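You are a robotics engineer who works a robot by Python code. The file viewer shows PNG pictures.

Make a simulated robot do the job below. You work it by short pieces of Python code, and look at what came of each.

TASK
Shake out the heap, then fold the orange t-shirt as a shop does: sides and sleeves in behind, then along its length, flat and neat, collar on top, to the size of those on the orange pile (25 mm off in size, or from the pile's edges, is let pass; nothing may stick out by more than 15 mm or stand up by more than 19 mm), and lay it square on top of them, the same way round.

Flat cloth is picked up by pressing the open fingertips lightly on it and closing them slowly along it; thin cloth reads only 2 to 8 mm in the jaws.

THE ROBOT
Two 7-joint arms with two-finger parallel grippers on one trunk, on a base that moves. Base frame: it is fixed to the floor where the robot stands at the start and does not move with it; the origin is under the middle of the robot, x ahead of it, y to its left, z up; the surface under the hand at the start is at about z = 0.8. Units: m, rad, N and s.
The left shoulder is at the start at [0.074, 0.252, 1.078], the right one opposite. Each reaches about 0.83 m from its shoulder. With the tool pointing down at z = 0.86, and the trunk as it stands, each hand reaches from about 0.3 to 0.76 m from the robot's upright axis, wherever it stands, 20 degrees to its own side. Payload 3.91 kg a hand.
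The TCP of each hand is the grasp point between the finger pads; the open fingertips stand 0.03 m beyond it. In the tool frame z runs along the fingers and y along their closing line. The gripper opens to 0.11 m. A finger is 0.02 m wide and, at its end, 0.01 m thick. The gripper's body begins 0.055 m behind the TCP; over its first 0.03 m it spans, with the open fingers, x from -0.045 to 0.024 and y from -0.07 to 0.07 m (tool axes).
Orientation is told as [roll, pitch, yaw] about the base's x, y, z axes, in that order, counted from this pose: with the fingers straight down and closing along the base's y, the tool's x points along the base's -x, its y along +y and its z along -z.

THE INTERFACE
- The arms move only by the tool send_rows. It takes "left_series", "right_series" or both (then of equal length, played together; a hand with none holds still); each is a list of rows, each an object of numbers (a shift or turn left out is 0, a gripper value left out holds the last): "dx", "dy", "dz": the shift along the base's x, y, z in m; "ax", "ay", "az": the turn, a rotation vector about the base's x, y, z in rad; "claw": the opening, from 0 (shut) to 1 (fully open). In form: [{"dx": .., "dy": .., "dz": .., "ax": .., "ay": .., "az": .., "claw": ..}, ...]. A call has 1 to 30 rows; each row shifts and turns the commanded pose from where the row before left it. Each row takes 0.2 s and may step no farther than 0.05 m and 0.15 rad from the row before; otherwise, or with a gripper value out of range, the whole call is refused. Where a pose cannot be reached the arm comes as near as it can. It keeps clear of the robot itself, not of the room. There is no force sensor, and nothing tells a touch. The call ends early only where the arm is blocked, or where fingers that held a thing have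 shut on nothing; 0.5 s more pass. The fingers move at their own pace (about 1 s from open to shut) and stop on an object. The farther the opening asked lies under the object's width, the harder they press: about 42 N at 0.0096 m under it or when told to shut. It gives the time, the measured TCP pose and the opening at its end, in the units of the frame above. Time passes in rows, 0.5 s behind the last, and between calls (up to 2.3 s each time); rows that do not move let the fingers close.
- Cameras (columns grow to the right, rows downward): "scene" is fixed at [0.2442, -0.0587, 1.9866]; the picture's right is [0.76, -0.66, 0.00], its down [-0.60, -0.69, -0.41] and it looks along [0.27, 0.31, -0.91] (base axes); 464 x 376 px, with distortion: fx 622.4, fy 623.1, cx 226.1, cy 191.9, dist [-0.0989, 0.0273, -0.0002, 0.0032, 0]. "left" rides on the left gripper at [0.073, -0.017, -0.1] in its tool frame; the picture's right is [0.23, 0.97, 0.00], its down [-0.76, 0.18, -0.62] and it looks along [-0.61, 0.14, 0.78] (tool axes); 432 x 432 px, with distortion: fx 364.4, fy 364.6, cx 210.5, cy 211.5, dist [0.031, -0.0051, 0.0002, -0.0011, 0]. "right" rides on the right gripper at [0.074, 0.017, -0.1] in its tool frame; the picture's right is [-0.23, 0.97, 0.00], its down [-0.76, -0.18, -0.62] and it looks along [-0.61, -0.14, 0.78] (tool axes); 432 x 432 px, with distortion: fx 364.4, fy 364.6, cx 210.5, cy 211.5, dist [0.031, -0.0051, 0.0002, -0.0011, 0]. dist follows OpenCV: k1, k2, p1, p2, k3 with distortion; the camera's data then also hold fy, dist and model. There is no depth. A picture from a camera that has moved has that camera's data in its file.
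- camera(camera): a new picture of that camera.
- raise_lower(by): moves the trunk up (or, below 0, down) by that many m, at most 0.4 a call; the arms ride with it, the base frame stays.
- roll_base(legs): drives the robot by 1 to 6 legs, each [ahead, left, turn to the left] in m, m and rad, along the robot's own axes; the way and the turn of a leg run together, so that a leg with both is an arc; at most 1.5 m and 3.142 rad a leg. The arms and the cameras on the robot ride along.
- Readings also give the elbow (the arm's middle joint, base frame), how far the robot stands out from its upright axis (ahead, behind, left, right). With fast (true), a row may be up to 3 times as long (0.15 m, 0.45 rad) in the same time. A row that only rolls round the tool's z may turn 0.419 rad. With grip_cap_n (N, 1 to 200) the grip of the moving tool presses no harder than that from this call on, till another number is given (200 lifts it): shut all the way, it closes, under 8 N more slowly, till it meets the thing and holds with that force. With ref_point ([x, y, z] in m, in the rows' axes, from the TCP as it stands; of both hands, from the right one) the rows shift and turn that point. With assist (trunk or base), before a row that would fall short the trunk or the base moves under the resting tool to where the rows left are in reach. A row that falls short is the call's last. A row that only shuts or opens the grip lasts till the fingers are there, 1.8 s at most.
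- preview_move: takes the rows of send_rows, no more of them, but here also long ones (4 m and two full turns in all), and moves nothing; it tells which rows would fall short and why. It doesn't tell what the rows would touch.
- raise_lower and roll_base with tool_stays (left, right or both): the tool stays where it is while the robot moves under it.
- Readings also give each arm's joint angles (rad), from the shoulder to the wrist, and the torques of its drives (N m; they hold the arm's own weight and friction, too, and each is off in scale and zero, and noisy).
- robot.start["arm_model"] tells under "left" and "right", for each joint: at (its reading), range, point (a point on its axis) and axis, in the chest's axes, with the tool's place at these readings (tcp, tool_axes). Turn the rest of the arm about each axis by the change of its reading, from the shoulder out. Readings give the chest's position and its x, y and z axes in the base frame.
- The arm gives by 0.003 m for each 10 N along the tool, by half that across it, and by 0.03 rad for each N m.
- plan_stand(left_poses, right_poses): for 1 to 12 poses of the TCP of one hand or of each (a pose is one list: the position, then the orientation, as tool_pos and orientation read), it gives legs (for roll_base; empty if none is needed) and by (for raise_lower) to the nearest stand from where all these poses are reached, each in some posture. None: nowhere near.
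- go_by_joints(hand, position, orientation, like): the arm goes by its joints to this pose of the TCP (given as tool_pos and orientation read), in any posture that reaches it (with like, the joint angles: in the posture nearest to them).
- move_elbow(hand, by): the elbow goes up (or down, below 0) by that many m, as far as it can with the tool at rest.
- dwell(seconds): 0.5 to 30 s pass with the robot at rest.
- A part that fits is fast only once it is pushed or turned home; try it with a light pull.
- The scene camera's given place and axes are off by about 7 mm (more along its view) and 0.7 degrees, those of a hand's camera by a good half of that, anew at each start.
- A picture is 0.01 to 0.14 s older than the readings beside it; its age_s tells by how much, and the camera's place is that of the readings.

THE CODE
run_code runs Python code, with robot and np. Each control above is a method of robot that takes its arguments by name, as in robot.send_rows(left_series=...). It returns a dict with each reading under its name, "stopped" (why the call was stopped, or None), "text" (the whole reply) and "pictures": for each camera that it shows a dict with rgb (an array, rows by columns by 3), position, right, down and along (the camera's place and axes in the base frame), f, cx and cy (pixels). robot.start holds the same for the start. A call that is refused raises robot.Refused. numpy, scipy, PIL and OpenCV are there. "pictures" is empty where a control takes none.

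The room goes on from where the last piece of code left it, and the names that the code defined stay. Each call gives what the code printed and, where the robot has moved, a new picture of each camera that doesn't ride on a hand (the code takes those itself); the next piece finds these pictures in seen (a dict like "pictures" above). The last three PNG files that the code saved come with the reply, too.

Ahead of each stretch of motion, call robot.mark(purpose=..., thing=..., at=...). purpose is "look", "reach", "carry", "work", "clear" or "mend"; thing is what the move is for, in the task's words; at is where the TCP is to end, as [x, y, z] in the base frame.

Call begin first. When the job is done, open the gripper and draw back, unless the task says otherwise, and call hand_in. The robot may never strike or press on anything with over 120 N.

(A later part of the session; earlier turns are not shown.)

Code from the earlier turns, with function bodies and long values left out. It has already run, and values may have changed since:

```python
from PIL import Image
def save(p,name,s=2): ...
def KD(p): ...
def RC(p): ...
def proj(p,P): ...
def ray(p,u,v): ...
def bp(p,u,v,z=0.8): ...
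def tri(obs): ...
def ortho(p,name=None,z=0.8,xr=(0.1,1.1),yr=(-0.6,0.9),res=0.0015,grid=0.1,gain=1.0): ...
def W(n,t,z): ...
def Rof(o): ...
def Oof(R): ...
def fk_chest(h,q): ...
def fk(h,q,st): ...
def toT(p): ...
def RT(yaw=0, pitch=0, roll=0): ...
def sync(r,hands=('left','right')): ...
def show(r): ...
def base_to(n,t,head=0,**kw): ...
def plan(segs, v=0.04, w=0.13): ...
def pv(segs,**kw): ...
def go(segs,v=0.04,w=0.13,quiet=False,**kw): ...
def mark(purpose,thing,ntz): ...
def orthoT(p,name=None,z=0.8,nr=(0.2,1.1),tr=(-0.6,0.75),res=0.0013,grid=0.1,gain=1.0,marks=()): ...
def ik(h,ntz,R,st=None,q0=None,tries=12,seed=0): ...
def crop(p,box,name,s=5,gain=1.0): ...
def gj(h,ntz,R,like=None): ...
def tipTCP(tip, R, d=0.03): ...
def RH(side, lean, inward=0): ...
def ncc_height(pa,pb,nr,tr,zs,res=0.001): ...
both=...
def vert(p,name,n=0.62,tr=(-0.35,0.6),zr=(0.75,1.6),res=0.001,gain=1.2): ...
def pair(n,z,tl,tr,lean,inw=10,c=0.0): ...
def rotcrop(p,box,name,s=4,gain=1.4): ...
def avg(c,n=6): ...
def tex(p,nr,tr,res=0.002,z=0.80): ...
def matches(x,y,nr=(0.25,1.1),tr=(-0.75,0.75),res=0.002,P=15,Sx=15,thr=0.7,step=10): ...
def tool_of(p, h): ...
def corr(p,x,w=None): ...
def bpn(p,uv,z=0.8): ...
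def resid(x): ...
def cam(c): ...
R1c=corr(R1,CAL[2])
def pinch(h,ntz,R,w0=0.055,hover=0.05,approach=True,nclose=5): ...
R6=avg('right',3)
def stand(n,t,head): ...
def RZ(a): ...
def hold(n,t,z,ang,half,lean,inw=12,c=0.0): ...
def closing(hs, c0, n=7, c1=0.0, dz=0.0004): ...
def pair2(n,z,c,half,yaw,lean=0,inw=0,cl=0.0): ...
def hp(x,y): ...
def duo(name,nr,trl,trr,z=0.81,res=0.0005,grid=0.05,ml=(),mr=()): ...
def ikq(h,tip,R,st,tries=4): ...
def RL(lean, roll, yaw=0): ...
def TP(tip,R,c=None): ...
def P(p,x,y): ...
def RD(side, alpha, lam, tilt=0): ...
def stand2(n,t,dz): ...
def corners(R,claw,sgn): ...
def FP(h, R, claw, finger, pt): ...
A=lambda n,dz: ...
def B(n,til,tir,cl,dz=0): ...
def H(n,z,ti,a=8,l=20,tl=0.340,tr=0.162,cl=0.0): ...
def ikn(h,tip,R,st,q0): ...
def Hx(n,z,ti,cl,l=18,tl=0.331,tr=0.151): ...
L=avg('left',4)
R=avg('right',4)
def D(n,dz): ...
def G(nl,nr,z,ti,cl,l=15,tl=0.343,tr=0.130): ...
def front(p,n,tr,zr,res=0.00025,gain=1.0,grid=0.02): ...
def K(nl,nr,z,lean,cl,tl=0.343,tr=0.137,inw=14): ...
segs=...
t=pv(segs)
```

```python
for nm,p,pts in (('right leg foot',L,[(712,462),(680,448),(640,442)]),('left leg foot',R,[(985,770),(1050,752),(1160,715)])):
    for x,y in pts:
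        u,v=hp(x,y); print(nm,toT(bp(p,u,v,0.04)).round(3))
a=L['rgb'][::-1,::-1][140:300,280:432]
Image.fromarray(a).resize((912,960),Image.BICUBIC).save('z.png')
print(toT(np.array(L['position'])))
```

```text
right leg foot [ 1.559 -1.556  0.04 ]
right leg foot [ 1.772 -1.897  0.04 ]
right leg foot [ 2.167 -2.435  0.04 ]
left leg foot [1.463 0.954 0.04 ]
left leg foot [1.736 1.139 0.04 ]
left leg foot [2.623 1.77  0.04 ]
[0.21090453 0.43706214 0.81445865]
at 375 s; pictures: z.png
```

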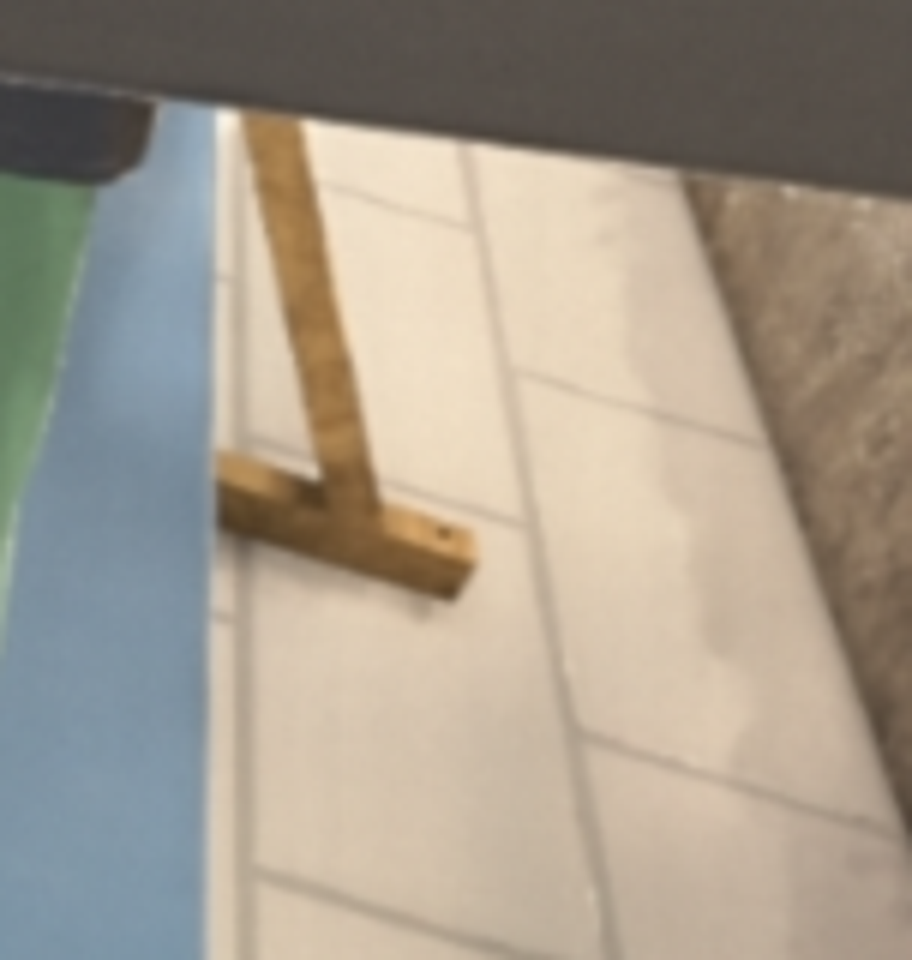

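```python
def Q(n,z,lean,ct=0.24,cl=0.0,dn=0.005,half=0.103,inw=14):
    return dict(left=TP((n+dn/2,ct+half,z+0.0025),RH('left',lean,inw),cl),right=TP((n-dn/2,ct-half,z-0.0025),RH('right',lean,inw),cl))
segs=[dict(**Q(0.312,0.85,72,dn=0.008),n=2),dict(**Q(0.345,0.93,52),n=3),dict(**Q(0.39,1.01,32),n=3),dict(**Q(0.425,1.08,14),n=3),dict(**Q(0.425,1.15,2),n=3),
      dict(**Q(0.38,1.19,-4),n=2),dict(**Q(0.22,1.195,-20),n=5),dict(**Q(0.15,1.195,-27),n=3),dict(**Q(0.135,1.195,-28),n=2)]
t=pv(segs)
if 'short' not in t:
    mark('carry','folded orange t-shirt',(0.48,-0.445,1.22))
    r=go(segs); both('h.png')
```

```text
26 rows: every row is in reach
left ntz [0.1517 0.3504 1.2244] err [0.5 0.1 1.2] rpy [-28.6 -12.2 -83.3] w 0.0077 q [ 2.09  0.72 -1.3   2.18  2.47 -1.55  0.08] elb [0.2  0.69 1.3 ]
right ntz [0.1462 0.1294 1.2182] err [ 0.  -0.3 -0. ] rpy [ 28.5 -12.4  83.3] w 0.0066 q [ 2.08  0.74 -1.3   2.22  2.46 -1.53  0.09] elb [ 0.2  -0.21  1.3 ]
t 380.2 base [-0.089  0.241] 0.1 chest [-0.076  0.241  1.234] stopped None
at 380 s; pictures: scene, h.png
```

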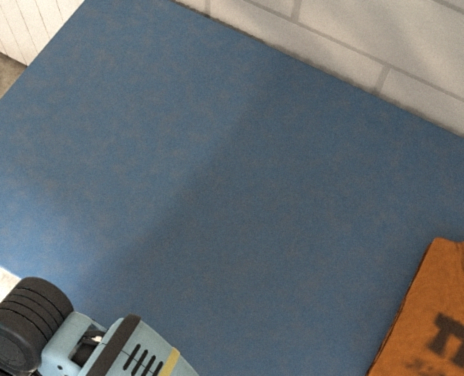

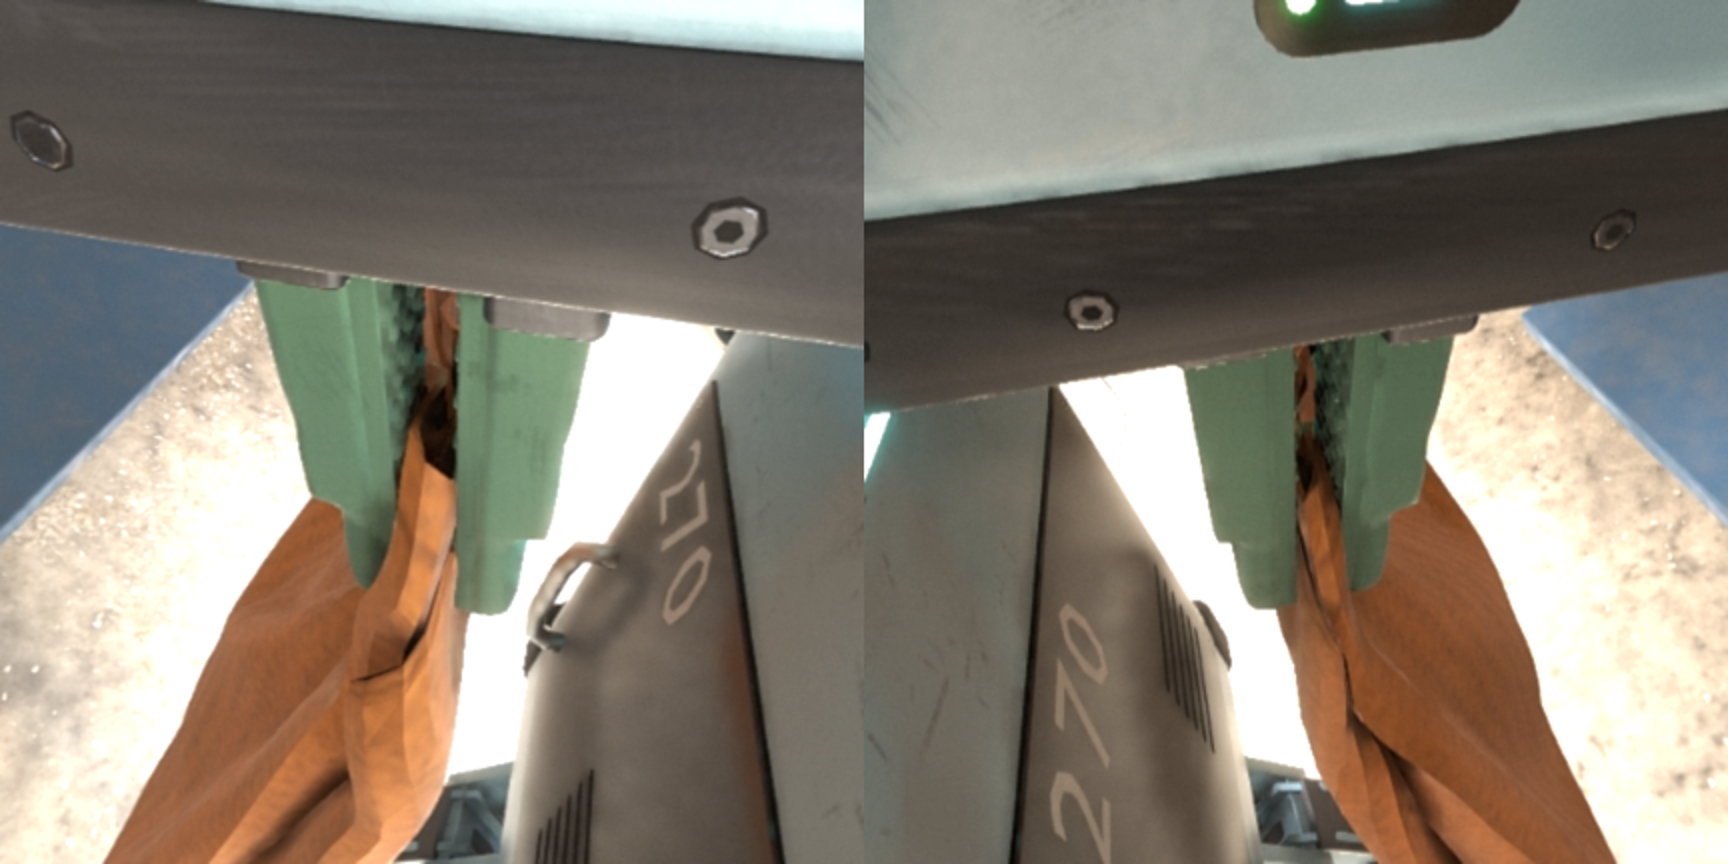

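```python
S=avg('scene',5); Sp=S
orthoT(S,'o.png',z=0.848,nr=(0.40,0.88),tr=(-0.62,-0.24),res=0.0005,gain=1.3,grid=0.05)
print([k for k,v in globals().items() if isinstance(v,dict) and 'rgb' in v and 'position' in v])
for k,v in list(globals().items()):
    if isinstance(v,dict) and 'rgb' in v and 'position' in v: print(k,toT(np.array(v['position'])).round(2))
```

```text
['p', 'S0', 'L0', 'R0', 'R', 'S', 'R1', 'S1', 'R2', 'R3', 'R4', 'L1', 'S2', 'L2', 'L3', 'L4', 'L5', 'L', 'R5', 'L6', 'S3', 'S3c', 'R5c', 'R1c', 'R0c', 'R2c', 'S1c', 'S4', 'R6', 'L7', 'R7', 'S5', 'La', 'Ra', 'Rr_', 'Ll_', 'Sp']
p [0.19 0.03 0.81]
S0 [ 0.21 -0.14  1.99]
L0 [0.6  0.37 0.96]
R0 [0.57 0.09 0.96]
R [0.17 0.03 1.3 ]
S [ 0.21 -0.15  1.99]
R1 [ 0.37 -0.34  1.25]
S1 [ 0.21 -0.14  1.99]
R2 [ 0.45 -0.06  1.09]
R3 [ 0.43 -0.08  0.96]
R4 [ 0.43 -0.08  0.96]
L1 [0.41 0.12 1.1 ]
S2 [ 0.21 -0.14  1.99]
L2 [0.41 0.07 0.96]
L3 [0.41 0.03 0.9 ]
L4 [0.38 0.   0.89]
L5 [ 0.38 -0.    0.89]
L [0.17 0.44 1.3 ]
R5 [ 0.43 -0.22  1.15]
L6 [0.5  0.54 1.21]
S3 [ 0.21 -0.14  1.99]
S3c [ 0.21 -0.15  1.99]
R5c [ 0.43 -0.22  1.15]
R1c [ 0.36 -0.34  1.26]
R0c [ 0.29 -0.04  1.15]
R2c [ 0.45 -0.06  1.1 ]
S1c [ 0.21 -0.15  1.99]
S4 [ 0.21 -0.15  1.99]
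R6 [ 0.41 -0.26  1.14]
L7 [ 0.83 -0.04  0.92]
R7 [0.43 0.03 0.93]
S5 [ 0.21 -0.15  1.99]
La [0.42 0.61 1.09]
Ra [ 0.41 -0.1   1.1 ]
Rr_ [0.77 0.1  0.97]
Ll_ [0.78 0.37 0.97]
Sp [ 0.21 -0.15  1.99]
at 381 s; pictures: o.png
```

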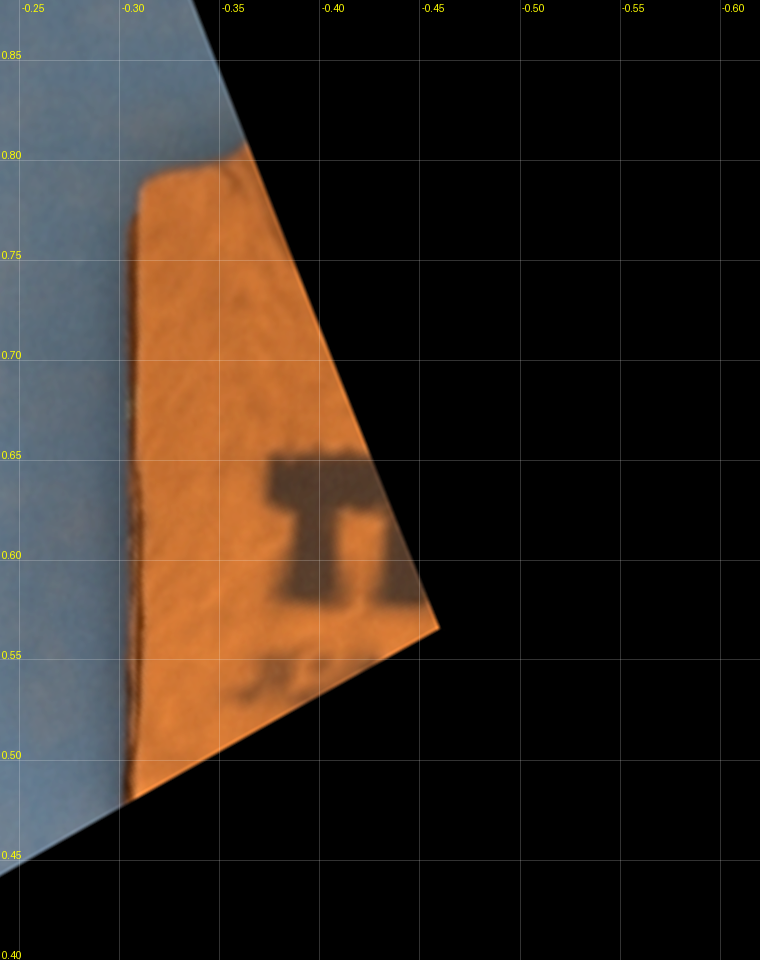

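```python
ims=[]
for p_ in (R1c,R6):
    orthoT(p_,'_a.jpg',z=0.848,nr=(0.40,0.88),tr=(-0.65,-0.25),res=0.0005,gain=1.3,grid=0.05); ims.append(np.array(Image.open('_a.jpg')))
Image.fromarray(np.hstack(ims)).save('z.png')
```

```text
at 381 s; pictures: z.png
```

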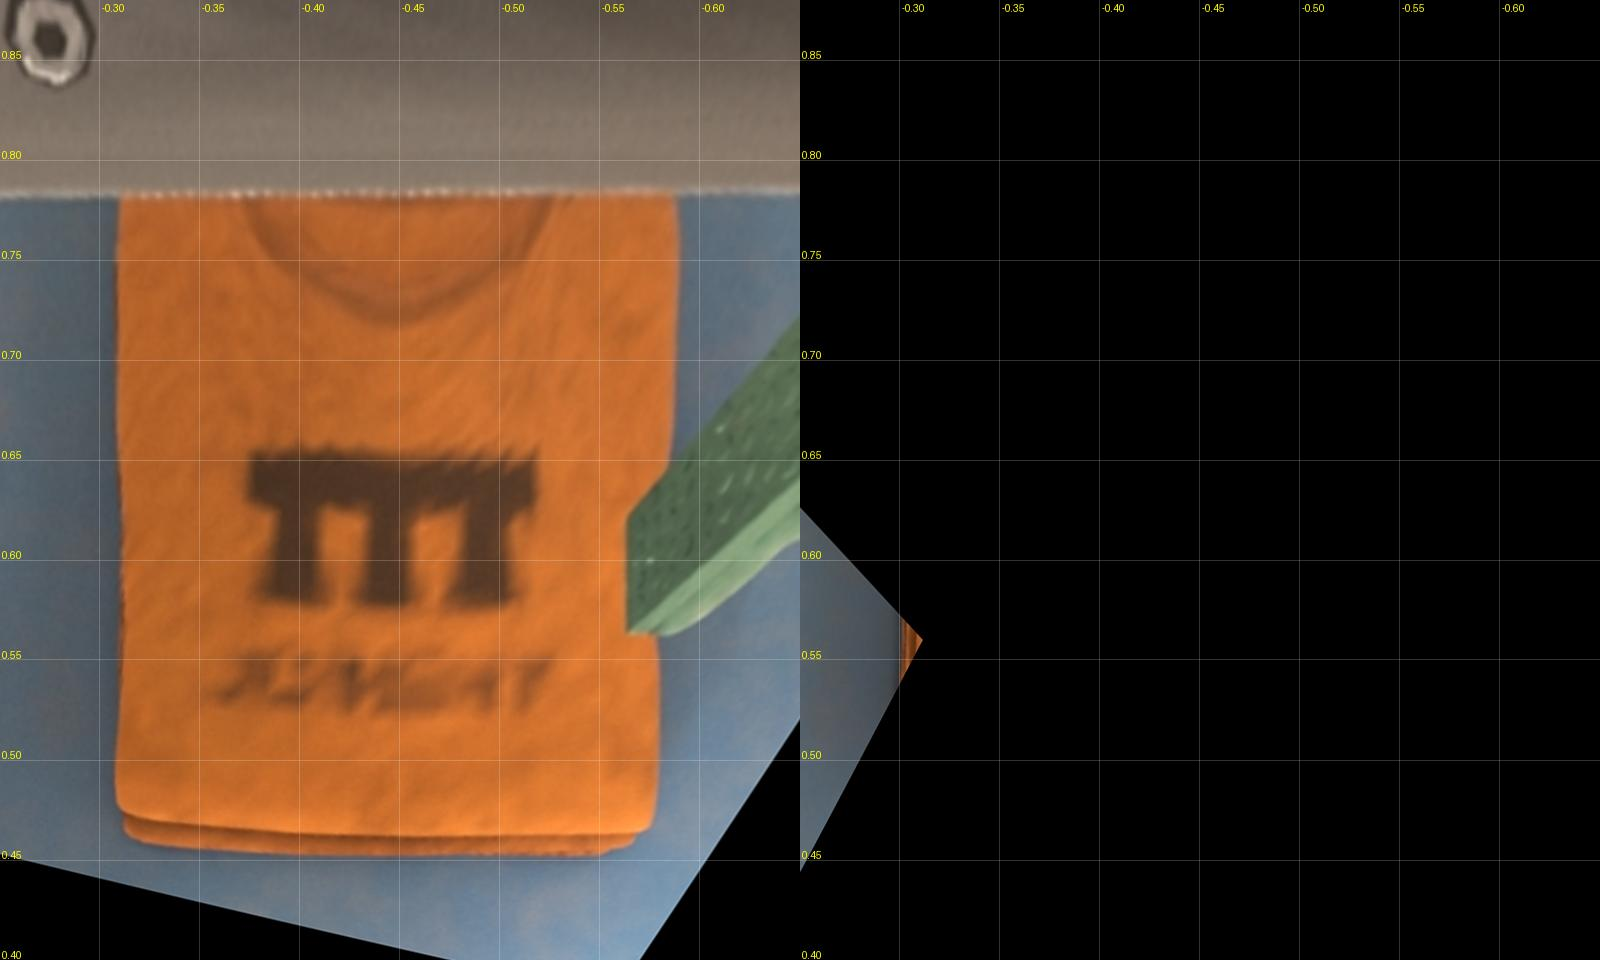

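```python
mark('carry','folded orange t-shirt',(0.50,-0.446,1.22))
r=base_to(0.262,-0.446,0); both('h.png')
duo('d.png',(0.30,0.80),(-0.75,-0.2),(-0.7,-0.15),z=0.848,res=0.0007,grid=0.05)
```

```text
left ntz [ 0.4988 -0.3381  1.2245] err [0. 0. 0.] rpy [-28.9 -12.3 -83.5] w 0.0077 q [ 2.08  0.72 -1.3   2.18  2.47 -1.55  0.08] elb [0.55 0.   1.3 ]
right ntz [ 0.4917 -0.5595  1.218 ] err [0. 0. 0.] rpy [ 28.5 -12.4  82.9] w 0.0066 q [ 2.08  0.74 -1.3   2.22  2.46 -1.53  0.09] elb [ 0.54 -0.9   1.3 ]
t 387.6 base [ 0.263 -0.446] -0.3 chest [ 0.27  -0.446  1.233] stopped None
at 388 s; pictures: scene, h.png, d.png
```

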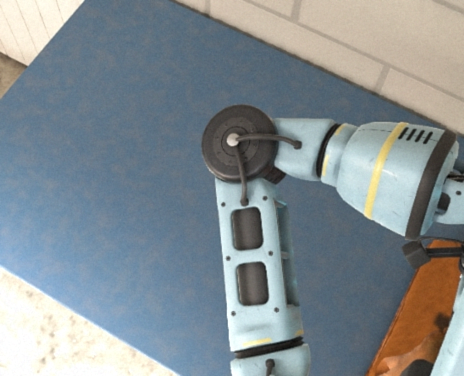

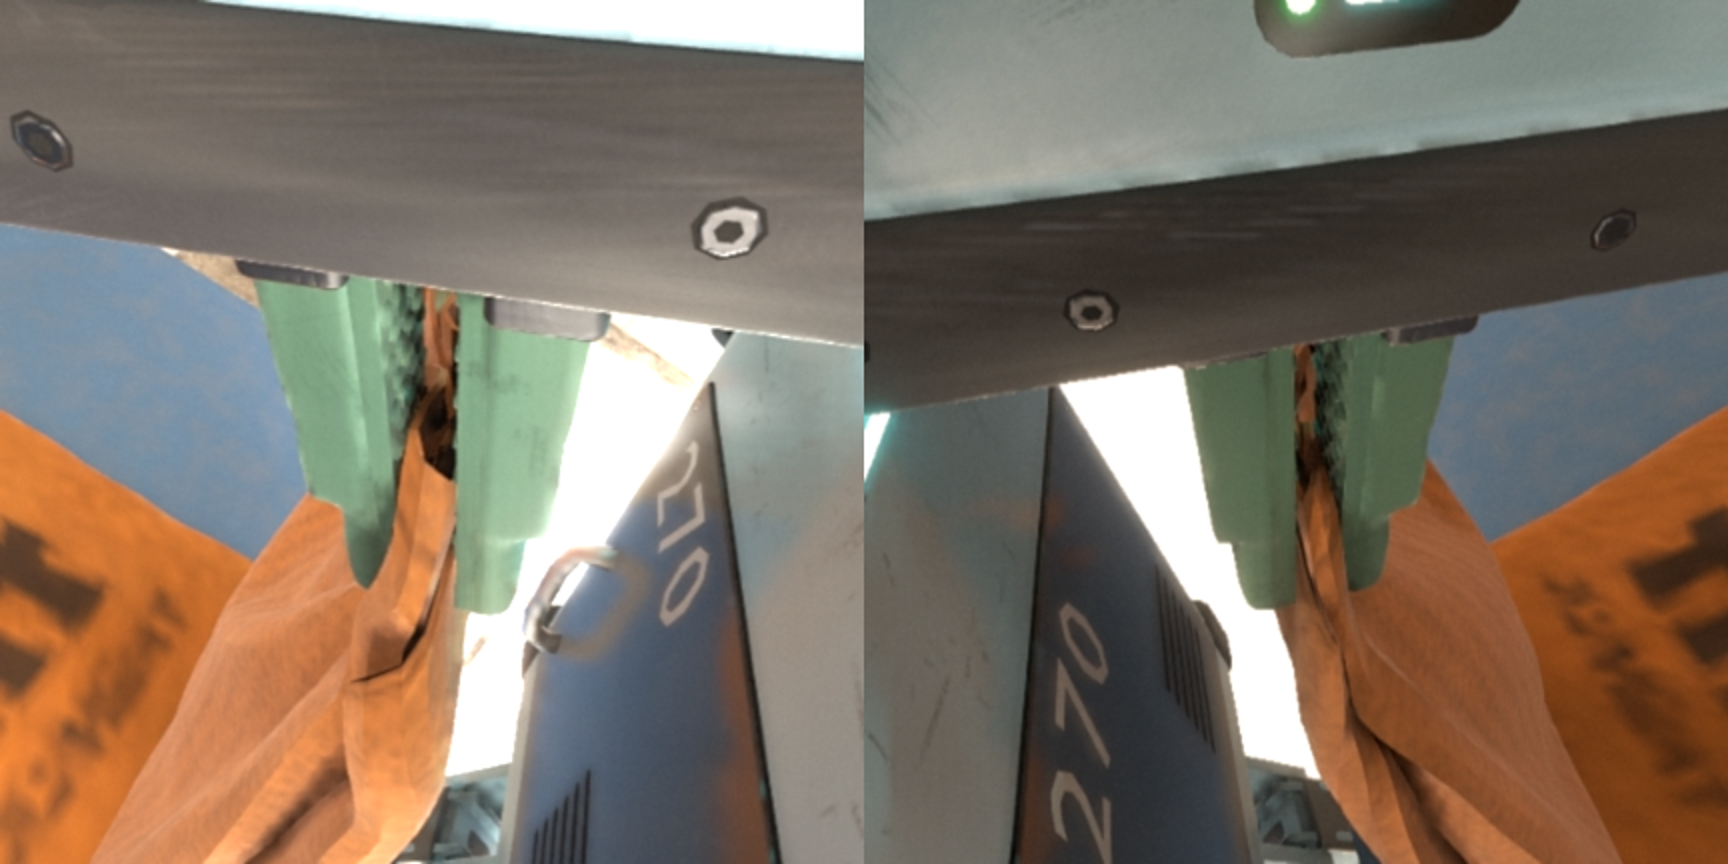

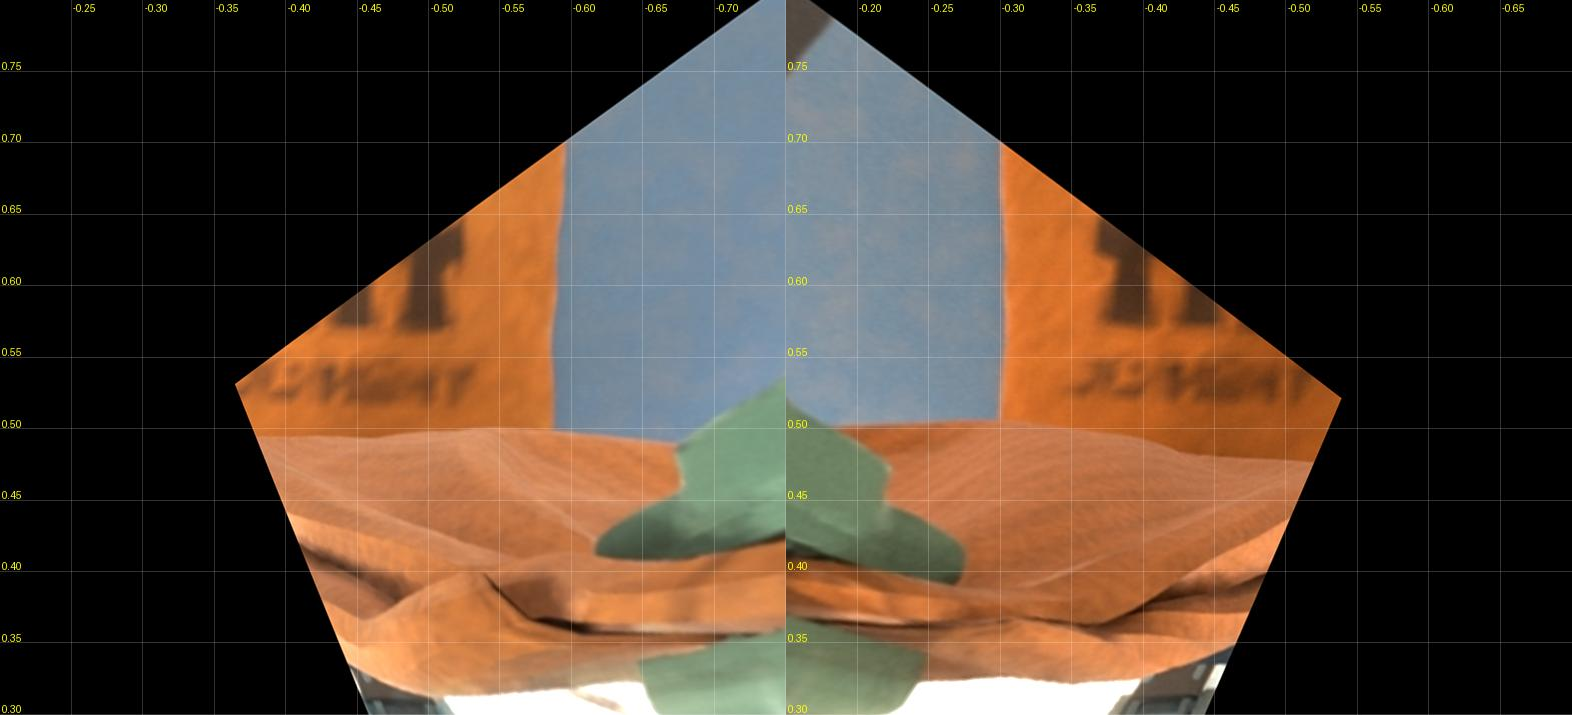

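```python
segs=[dict(**Q(0.462,1.172,-29,ct=-0.446,dn=0.005),n=2),dict(**Q(0.455,1.148,-30,ct=-0.445),n=3),dict(**Q(0.490,1.124,-30,ct=-0.445),n=2),dict(**Q(0.542,1.092,-31,ct=-0.4455),n=3),
      dict(**Q(0.602,1.045,-32,ct=-0.446),n=3),dict(**Q(0.660,0.985,-33,ct=-0.447),n=3)]
t=pv(segs)
if 'short' not in t:
    mark('carry','folded orange t-shirt',(0.765,-0.448,0.90))
    r=go(segs); both('h.png')
    duo('d.png',(0.36,0.80),(-0.66,-0.24),(-0.66,-0.24),z=0.862,res=0.0006,grid=0.05)
    S=avg('scene',3); orthoT(S,'o.png',z=0.86,nr=(0.40,0.88),tr=(-0.55,-0.2),res=0.0005,gain=1.3,grid=0.05)
```

```text
16 rows: every row is in reach
left ntz [ 0.6765 -0.3356  1.0117] err [-1.8  1.1 -0.2] rpy [-33.8 -11.7 -82.4] w 0.0077 q [ 1.69  0.55 -1.55  1.54  2.06 -1.61 -0.5 ] elb [ 0.59 -0.05  1.19]
right ntz [ 0.6722 -0.5559  1.007 ] err [-1.2  1.3  0.1] rpy [ 33.8 -11.7  82.4] w 0.0066 q [ 1.69  0.54 -1.57  1.55  2.07 -1.59 -0.51] elb [ 0.58 -0.84  1.19]
t 391.8 base [ 0.263 -0.446] -0.3 chest [ 0.269 -0.445  1.234] stopped None
at 392 s; pictures: scene, h.png, d.png, o.png
```

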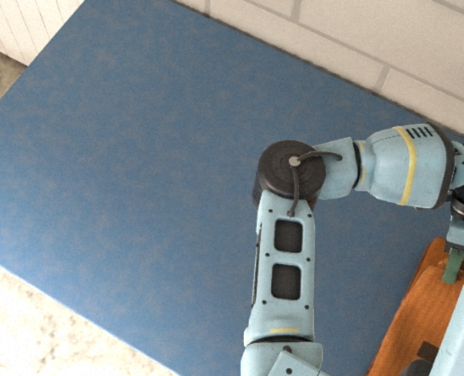

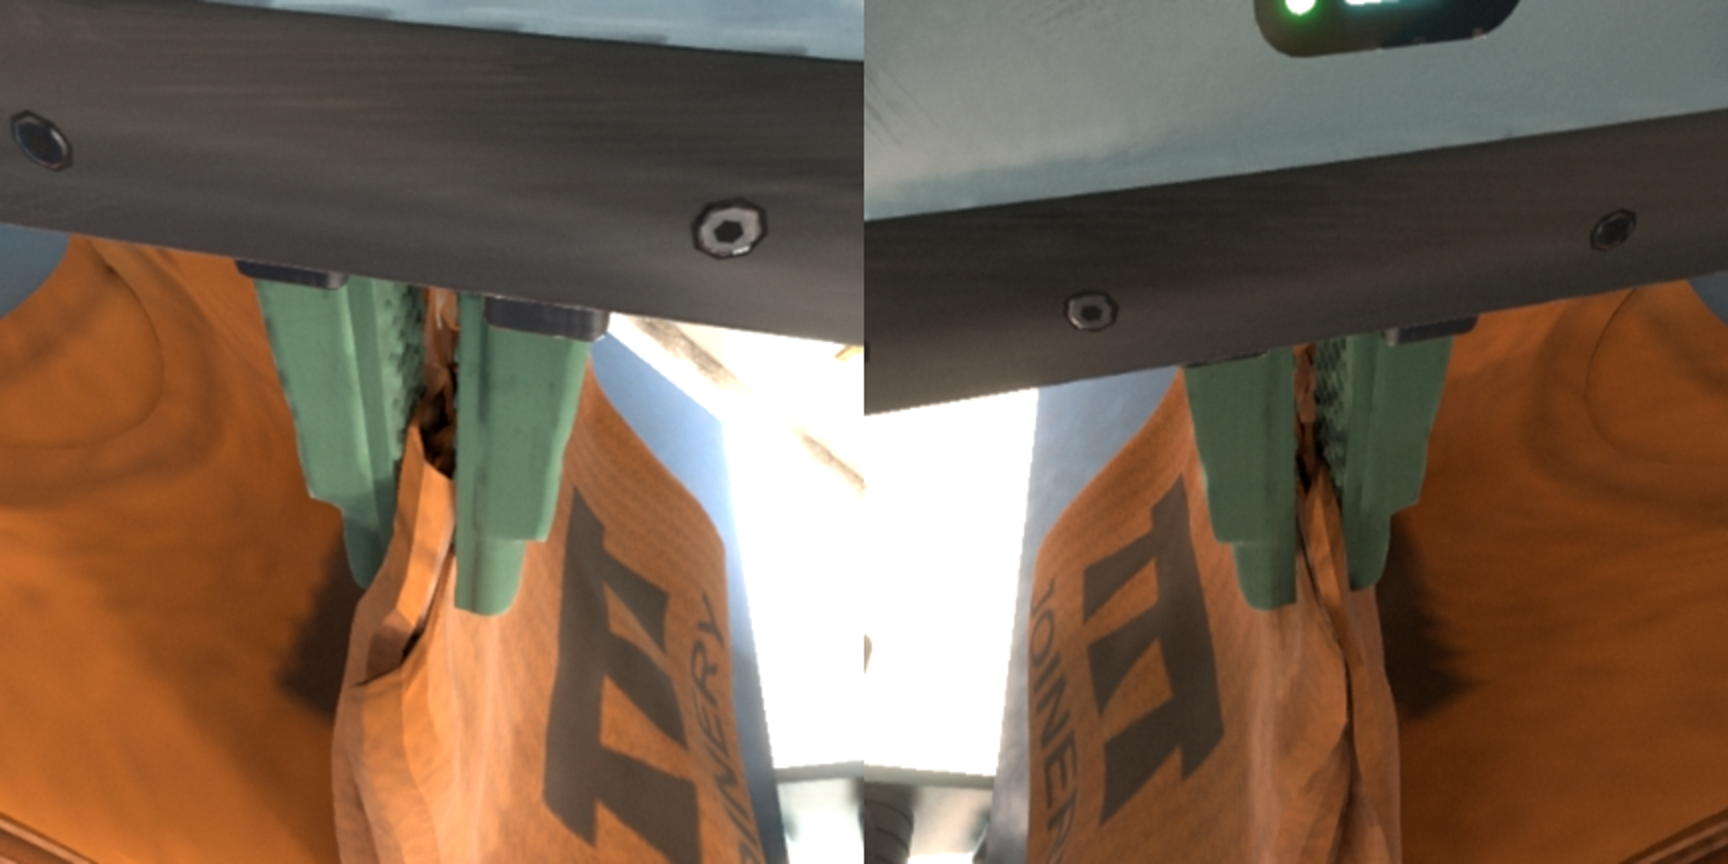

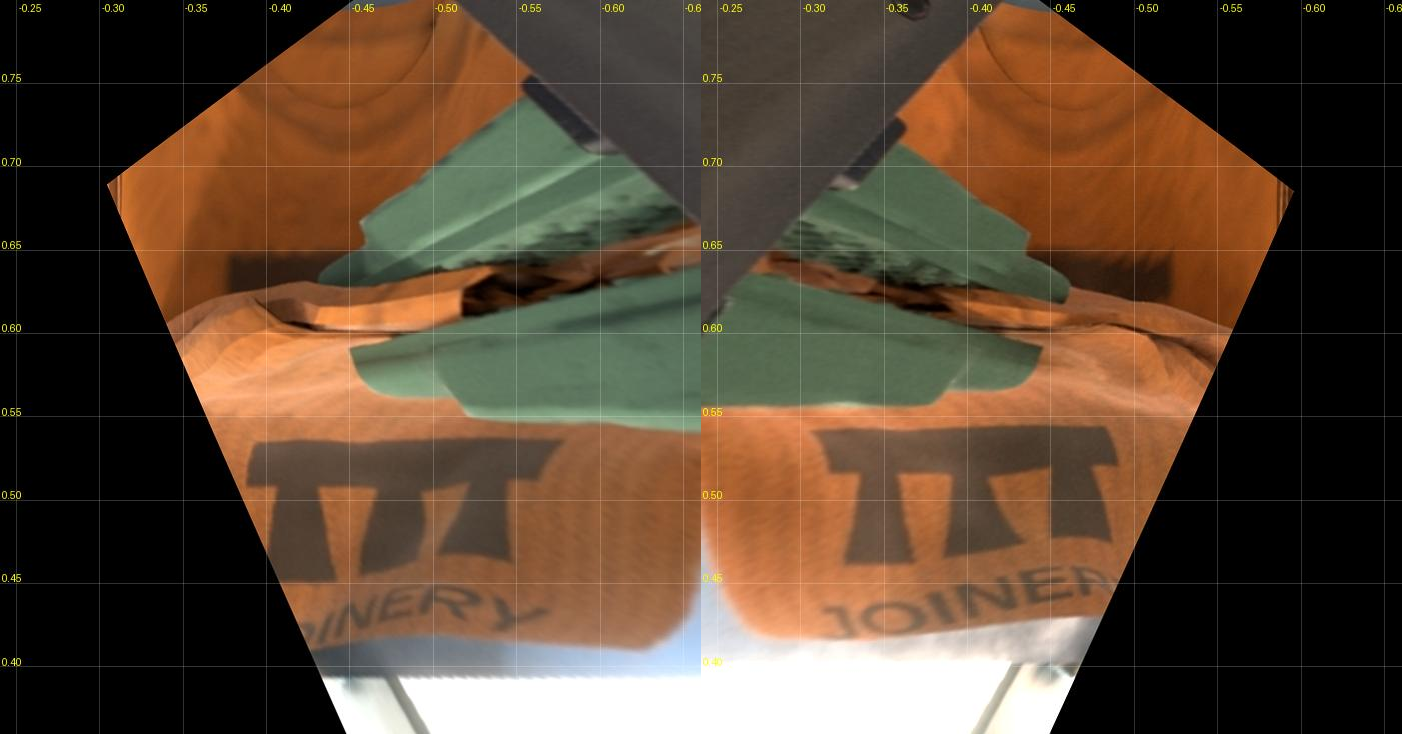

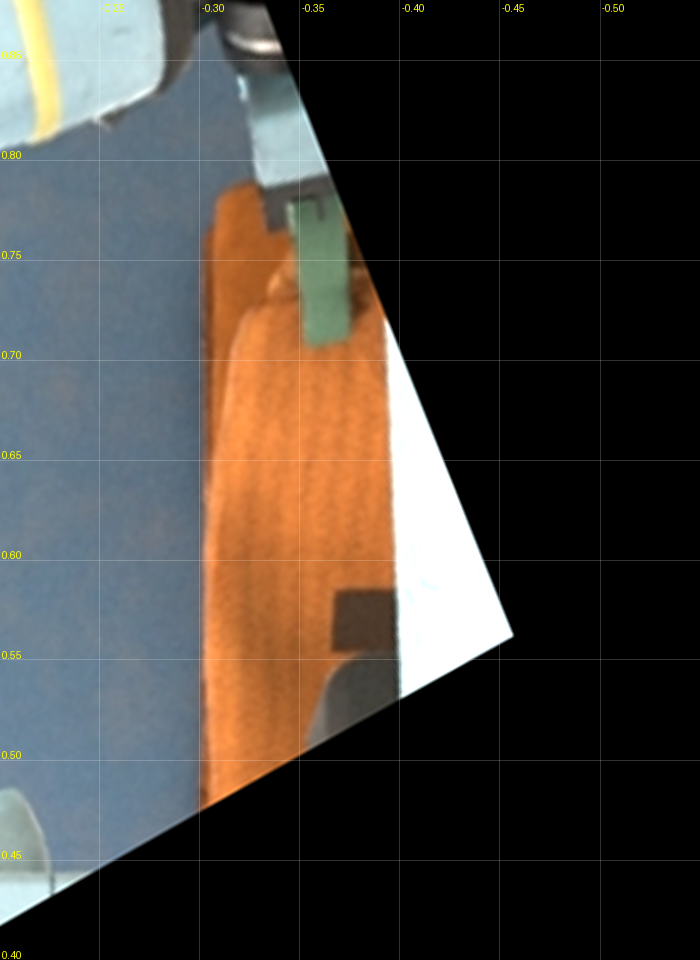

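```python
segs=[dict(**Q(0.712,0.93,-35,ct=-0.448),n=3),dict(**Q(0.742,0.886,-37,ct=-0.4485),n=3)]
t=pv(segs)
if 'short' not in t:
    r=go(segs); both('h.png')
    duo('d.png',(0.36,0.84),(-0.66,-0.24),(-0.66,-0.24),z=0.87,res=0.0006,grid=0.05)
    S=avg('scene',3); orthoT(S,'o.png',z=0.86,nr=(0.40,0.88),tr=(-0.55,-0.2),res=0.0005,gain=1.3,grid=0.05)
    print(toT(np.array(L['position'])),toT(np.array(R['position'])))
```

```text
6 rows: every row is in reach
left ntz [ 0.7608 -0.3368  0.912 ] err [-1.2  1.4  0.3] rpy [-37.8 -11.1 -81.5] w 0.0077 q [ 1.56  0.23 -1.6   0.8   2.   -1.72 -0.92] elb [ 0.61 -0.15  1.14]
right ntz [ 0.7565 -0.5571  0.9073] err [-0.5  1.6  0.6] rpy [ 37.7 -11.3  81.7] w 0.0066 q [ 1.55  0.23 -1.6   0.81  1.99 -1.71 -0.93] elb [ 0.61 -0.75  1.14]
t 394.1 base [ 0.263 -0.446] -0.3 chest [ 0.27  -0.445  1.233] stopped None
[ 0.79016921 -0.25024079  0.97905879] [ 0.79180229 -0.65611705  0.98450254]
at 395 s; pictures: scene, h.png, d.png, o.png
```

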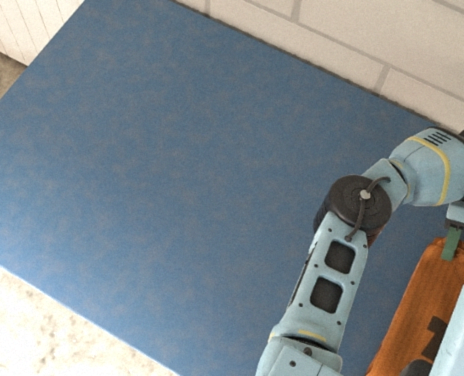

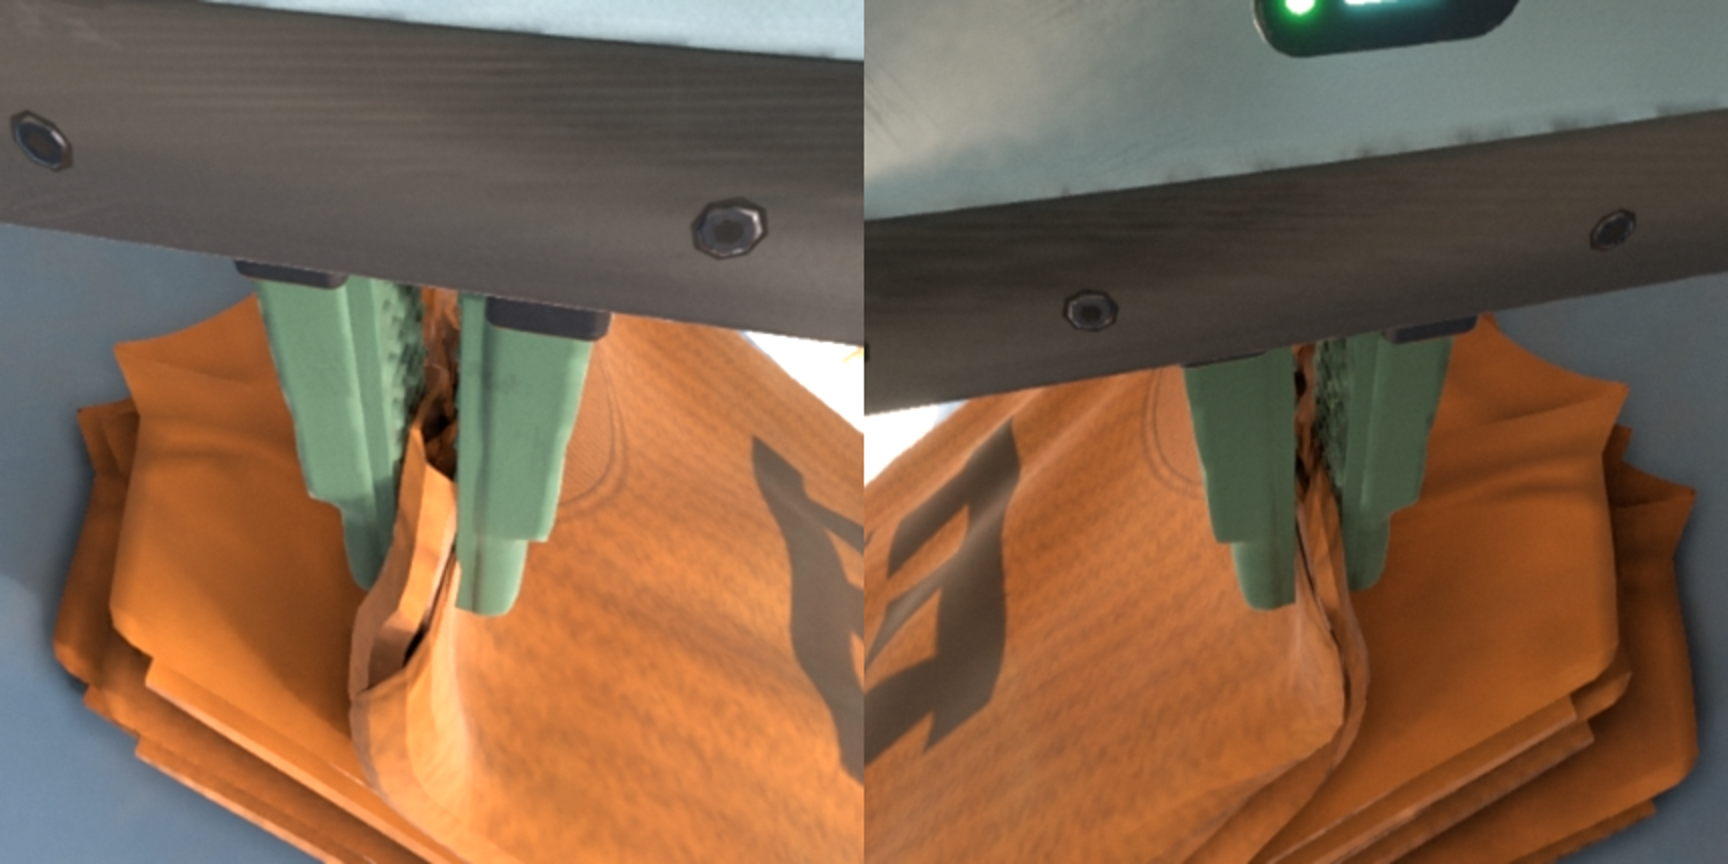

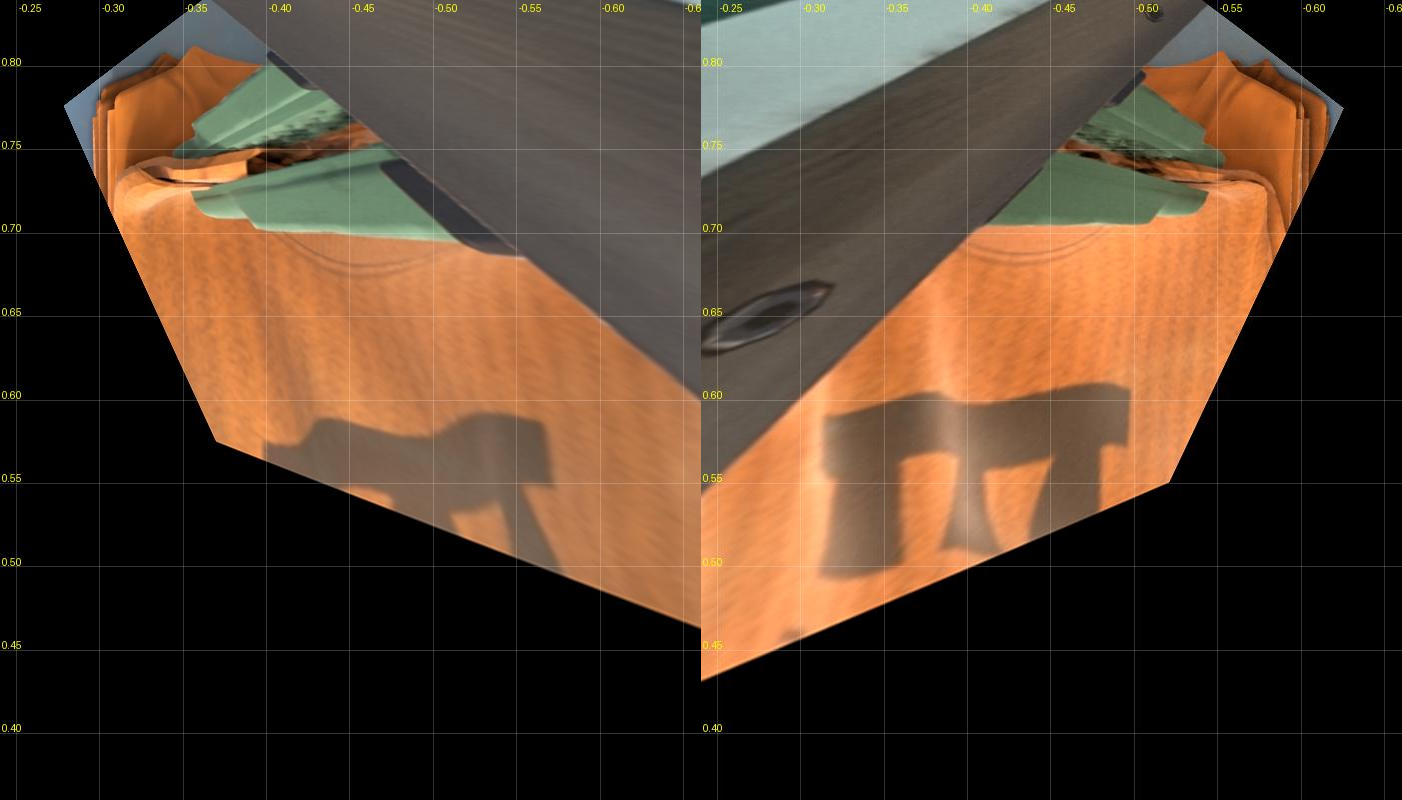

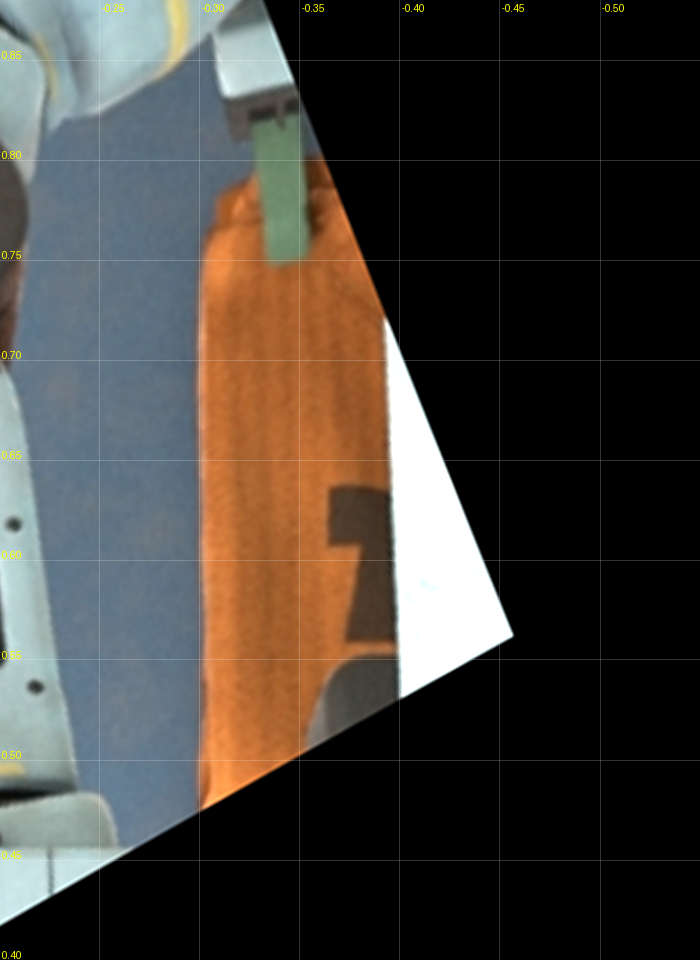

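```python
ct=-0.452
s1=[dict(**Q(0.750,0.877,-37,ct=ct),n=3)]
s2=[dict(**Q(0.751,0.877,-36,ct=ct,cl=0.26),n=2),dict(**Q(0.772,0.872,-31,ct=ct,cl=0.26),n=2),dict(**Q(0.792,0.869,-26,ct=ct,cl=0.26),n=2),dict(**Q(0.825,0.872,-16,ct=ct,cl=0.26),n=3),
    dict(**Q(0.83,0.93,-10,ct=ct,cl=0.5,half=0.115),n=2)]
s3=[dict(**Q(0.72,1.04,0,ct=ct,cl=1.0,half=0.20,inw=4),n=5)]
t=pv(s1+s2+s3)
if 'short' not in t:
    r=go(s1,quiet=True)
    mark('clear','folded orange t-shirt',(0.72,-0.25,1.07))
    r=go(s2,quiet=True); both('h0.png'); La,Ra=L,R
    r=go(s3); both('h.png')
    duo('d.png',(0.40,0.86),(-0.66,-0.24),(-0.66,-0.24),z=0.872,res=0.0006,grid=0.05)
    print(toT(np.array(L['position'])),toT(np.array(R['position'])))
```

```text
19 rows: every row is in reach
left ntz [ 0.7211 -0.25    1.0723] err [-1.4 -0.1 -0.1] rpy [  0.   -4.1 -89.9] w 0.11 q [ 1.98  0.78 -1.66  1.85  1.71 -1.49 -0.5 ] elb [0.55 0.02 1.26]
right ntz [ 0.7172 -0.6534  1.0675] err [-0.3  0.7  0.1] rpy [ 0.1 -4.1 89.9] w 0.1096 q [ 1.97  0.8  -1.67  1.86  1.7  -1.48 -0.53] elb [ 0.54 -0.92  1.26]
t 403.2 base [ 0.263 -0.446] -0.3 chest [ 0.27  -0.445  1.234] stopped None
[ 0.70402149 -0.17701663  1.15805168] [ 0.69883673 -0.73657094  1.16659087]
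at 403 s; pictures: scene, h0.png, h.png, d.png
```

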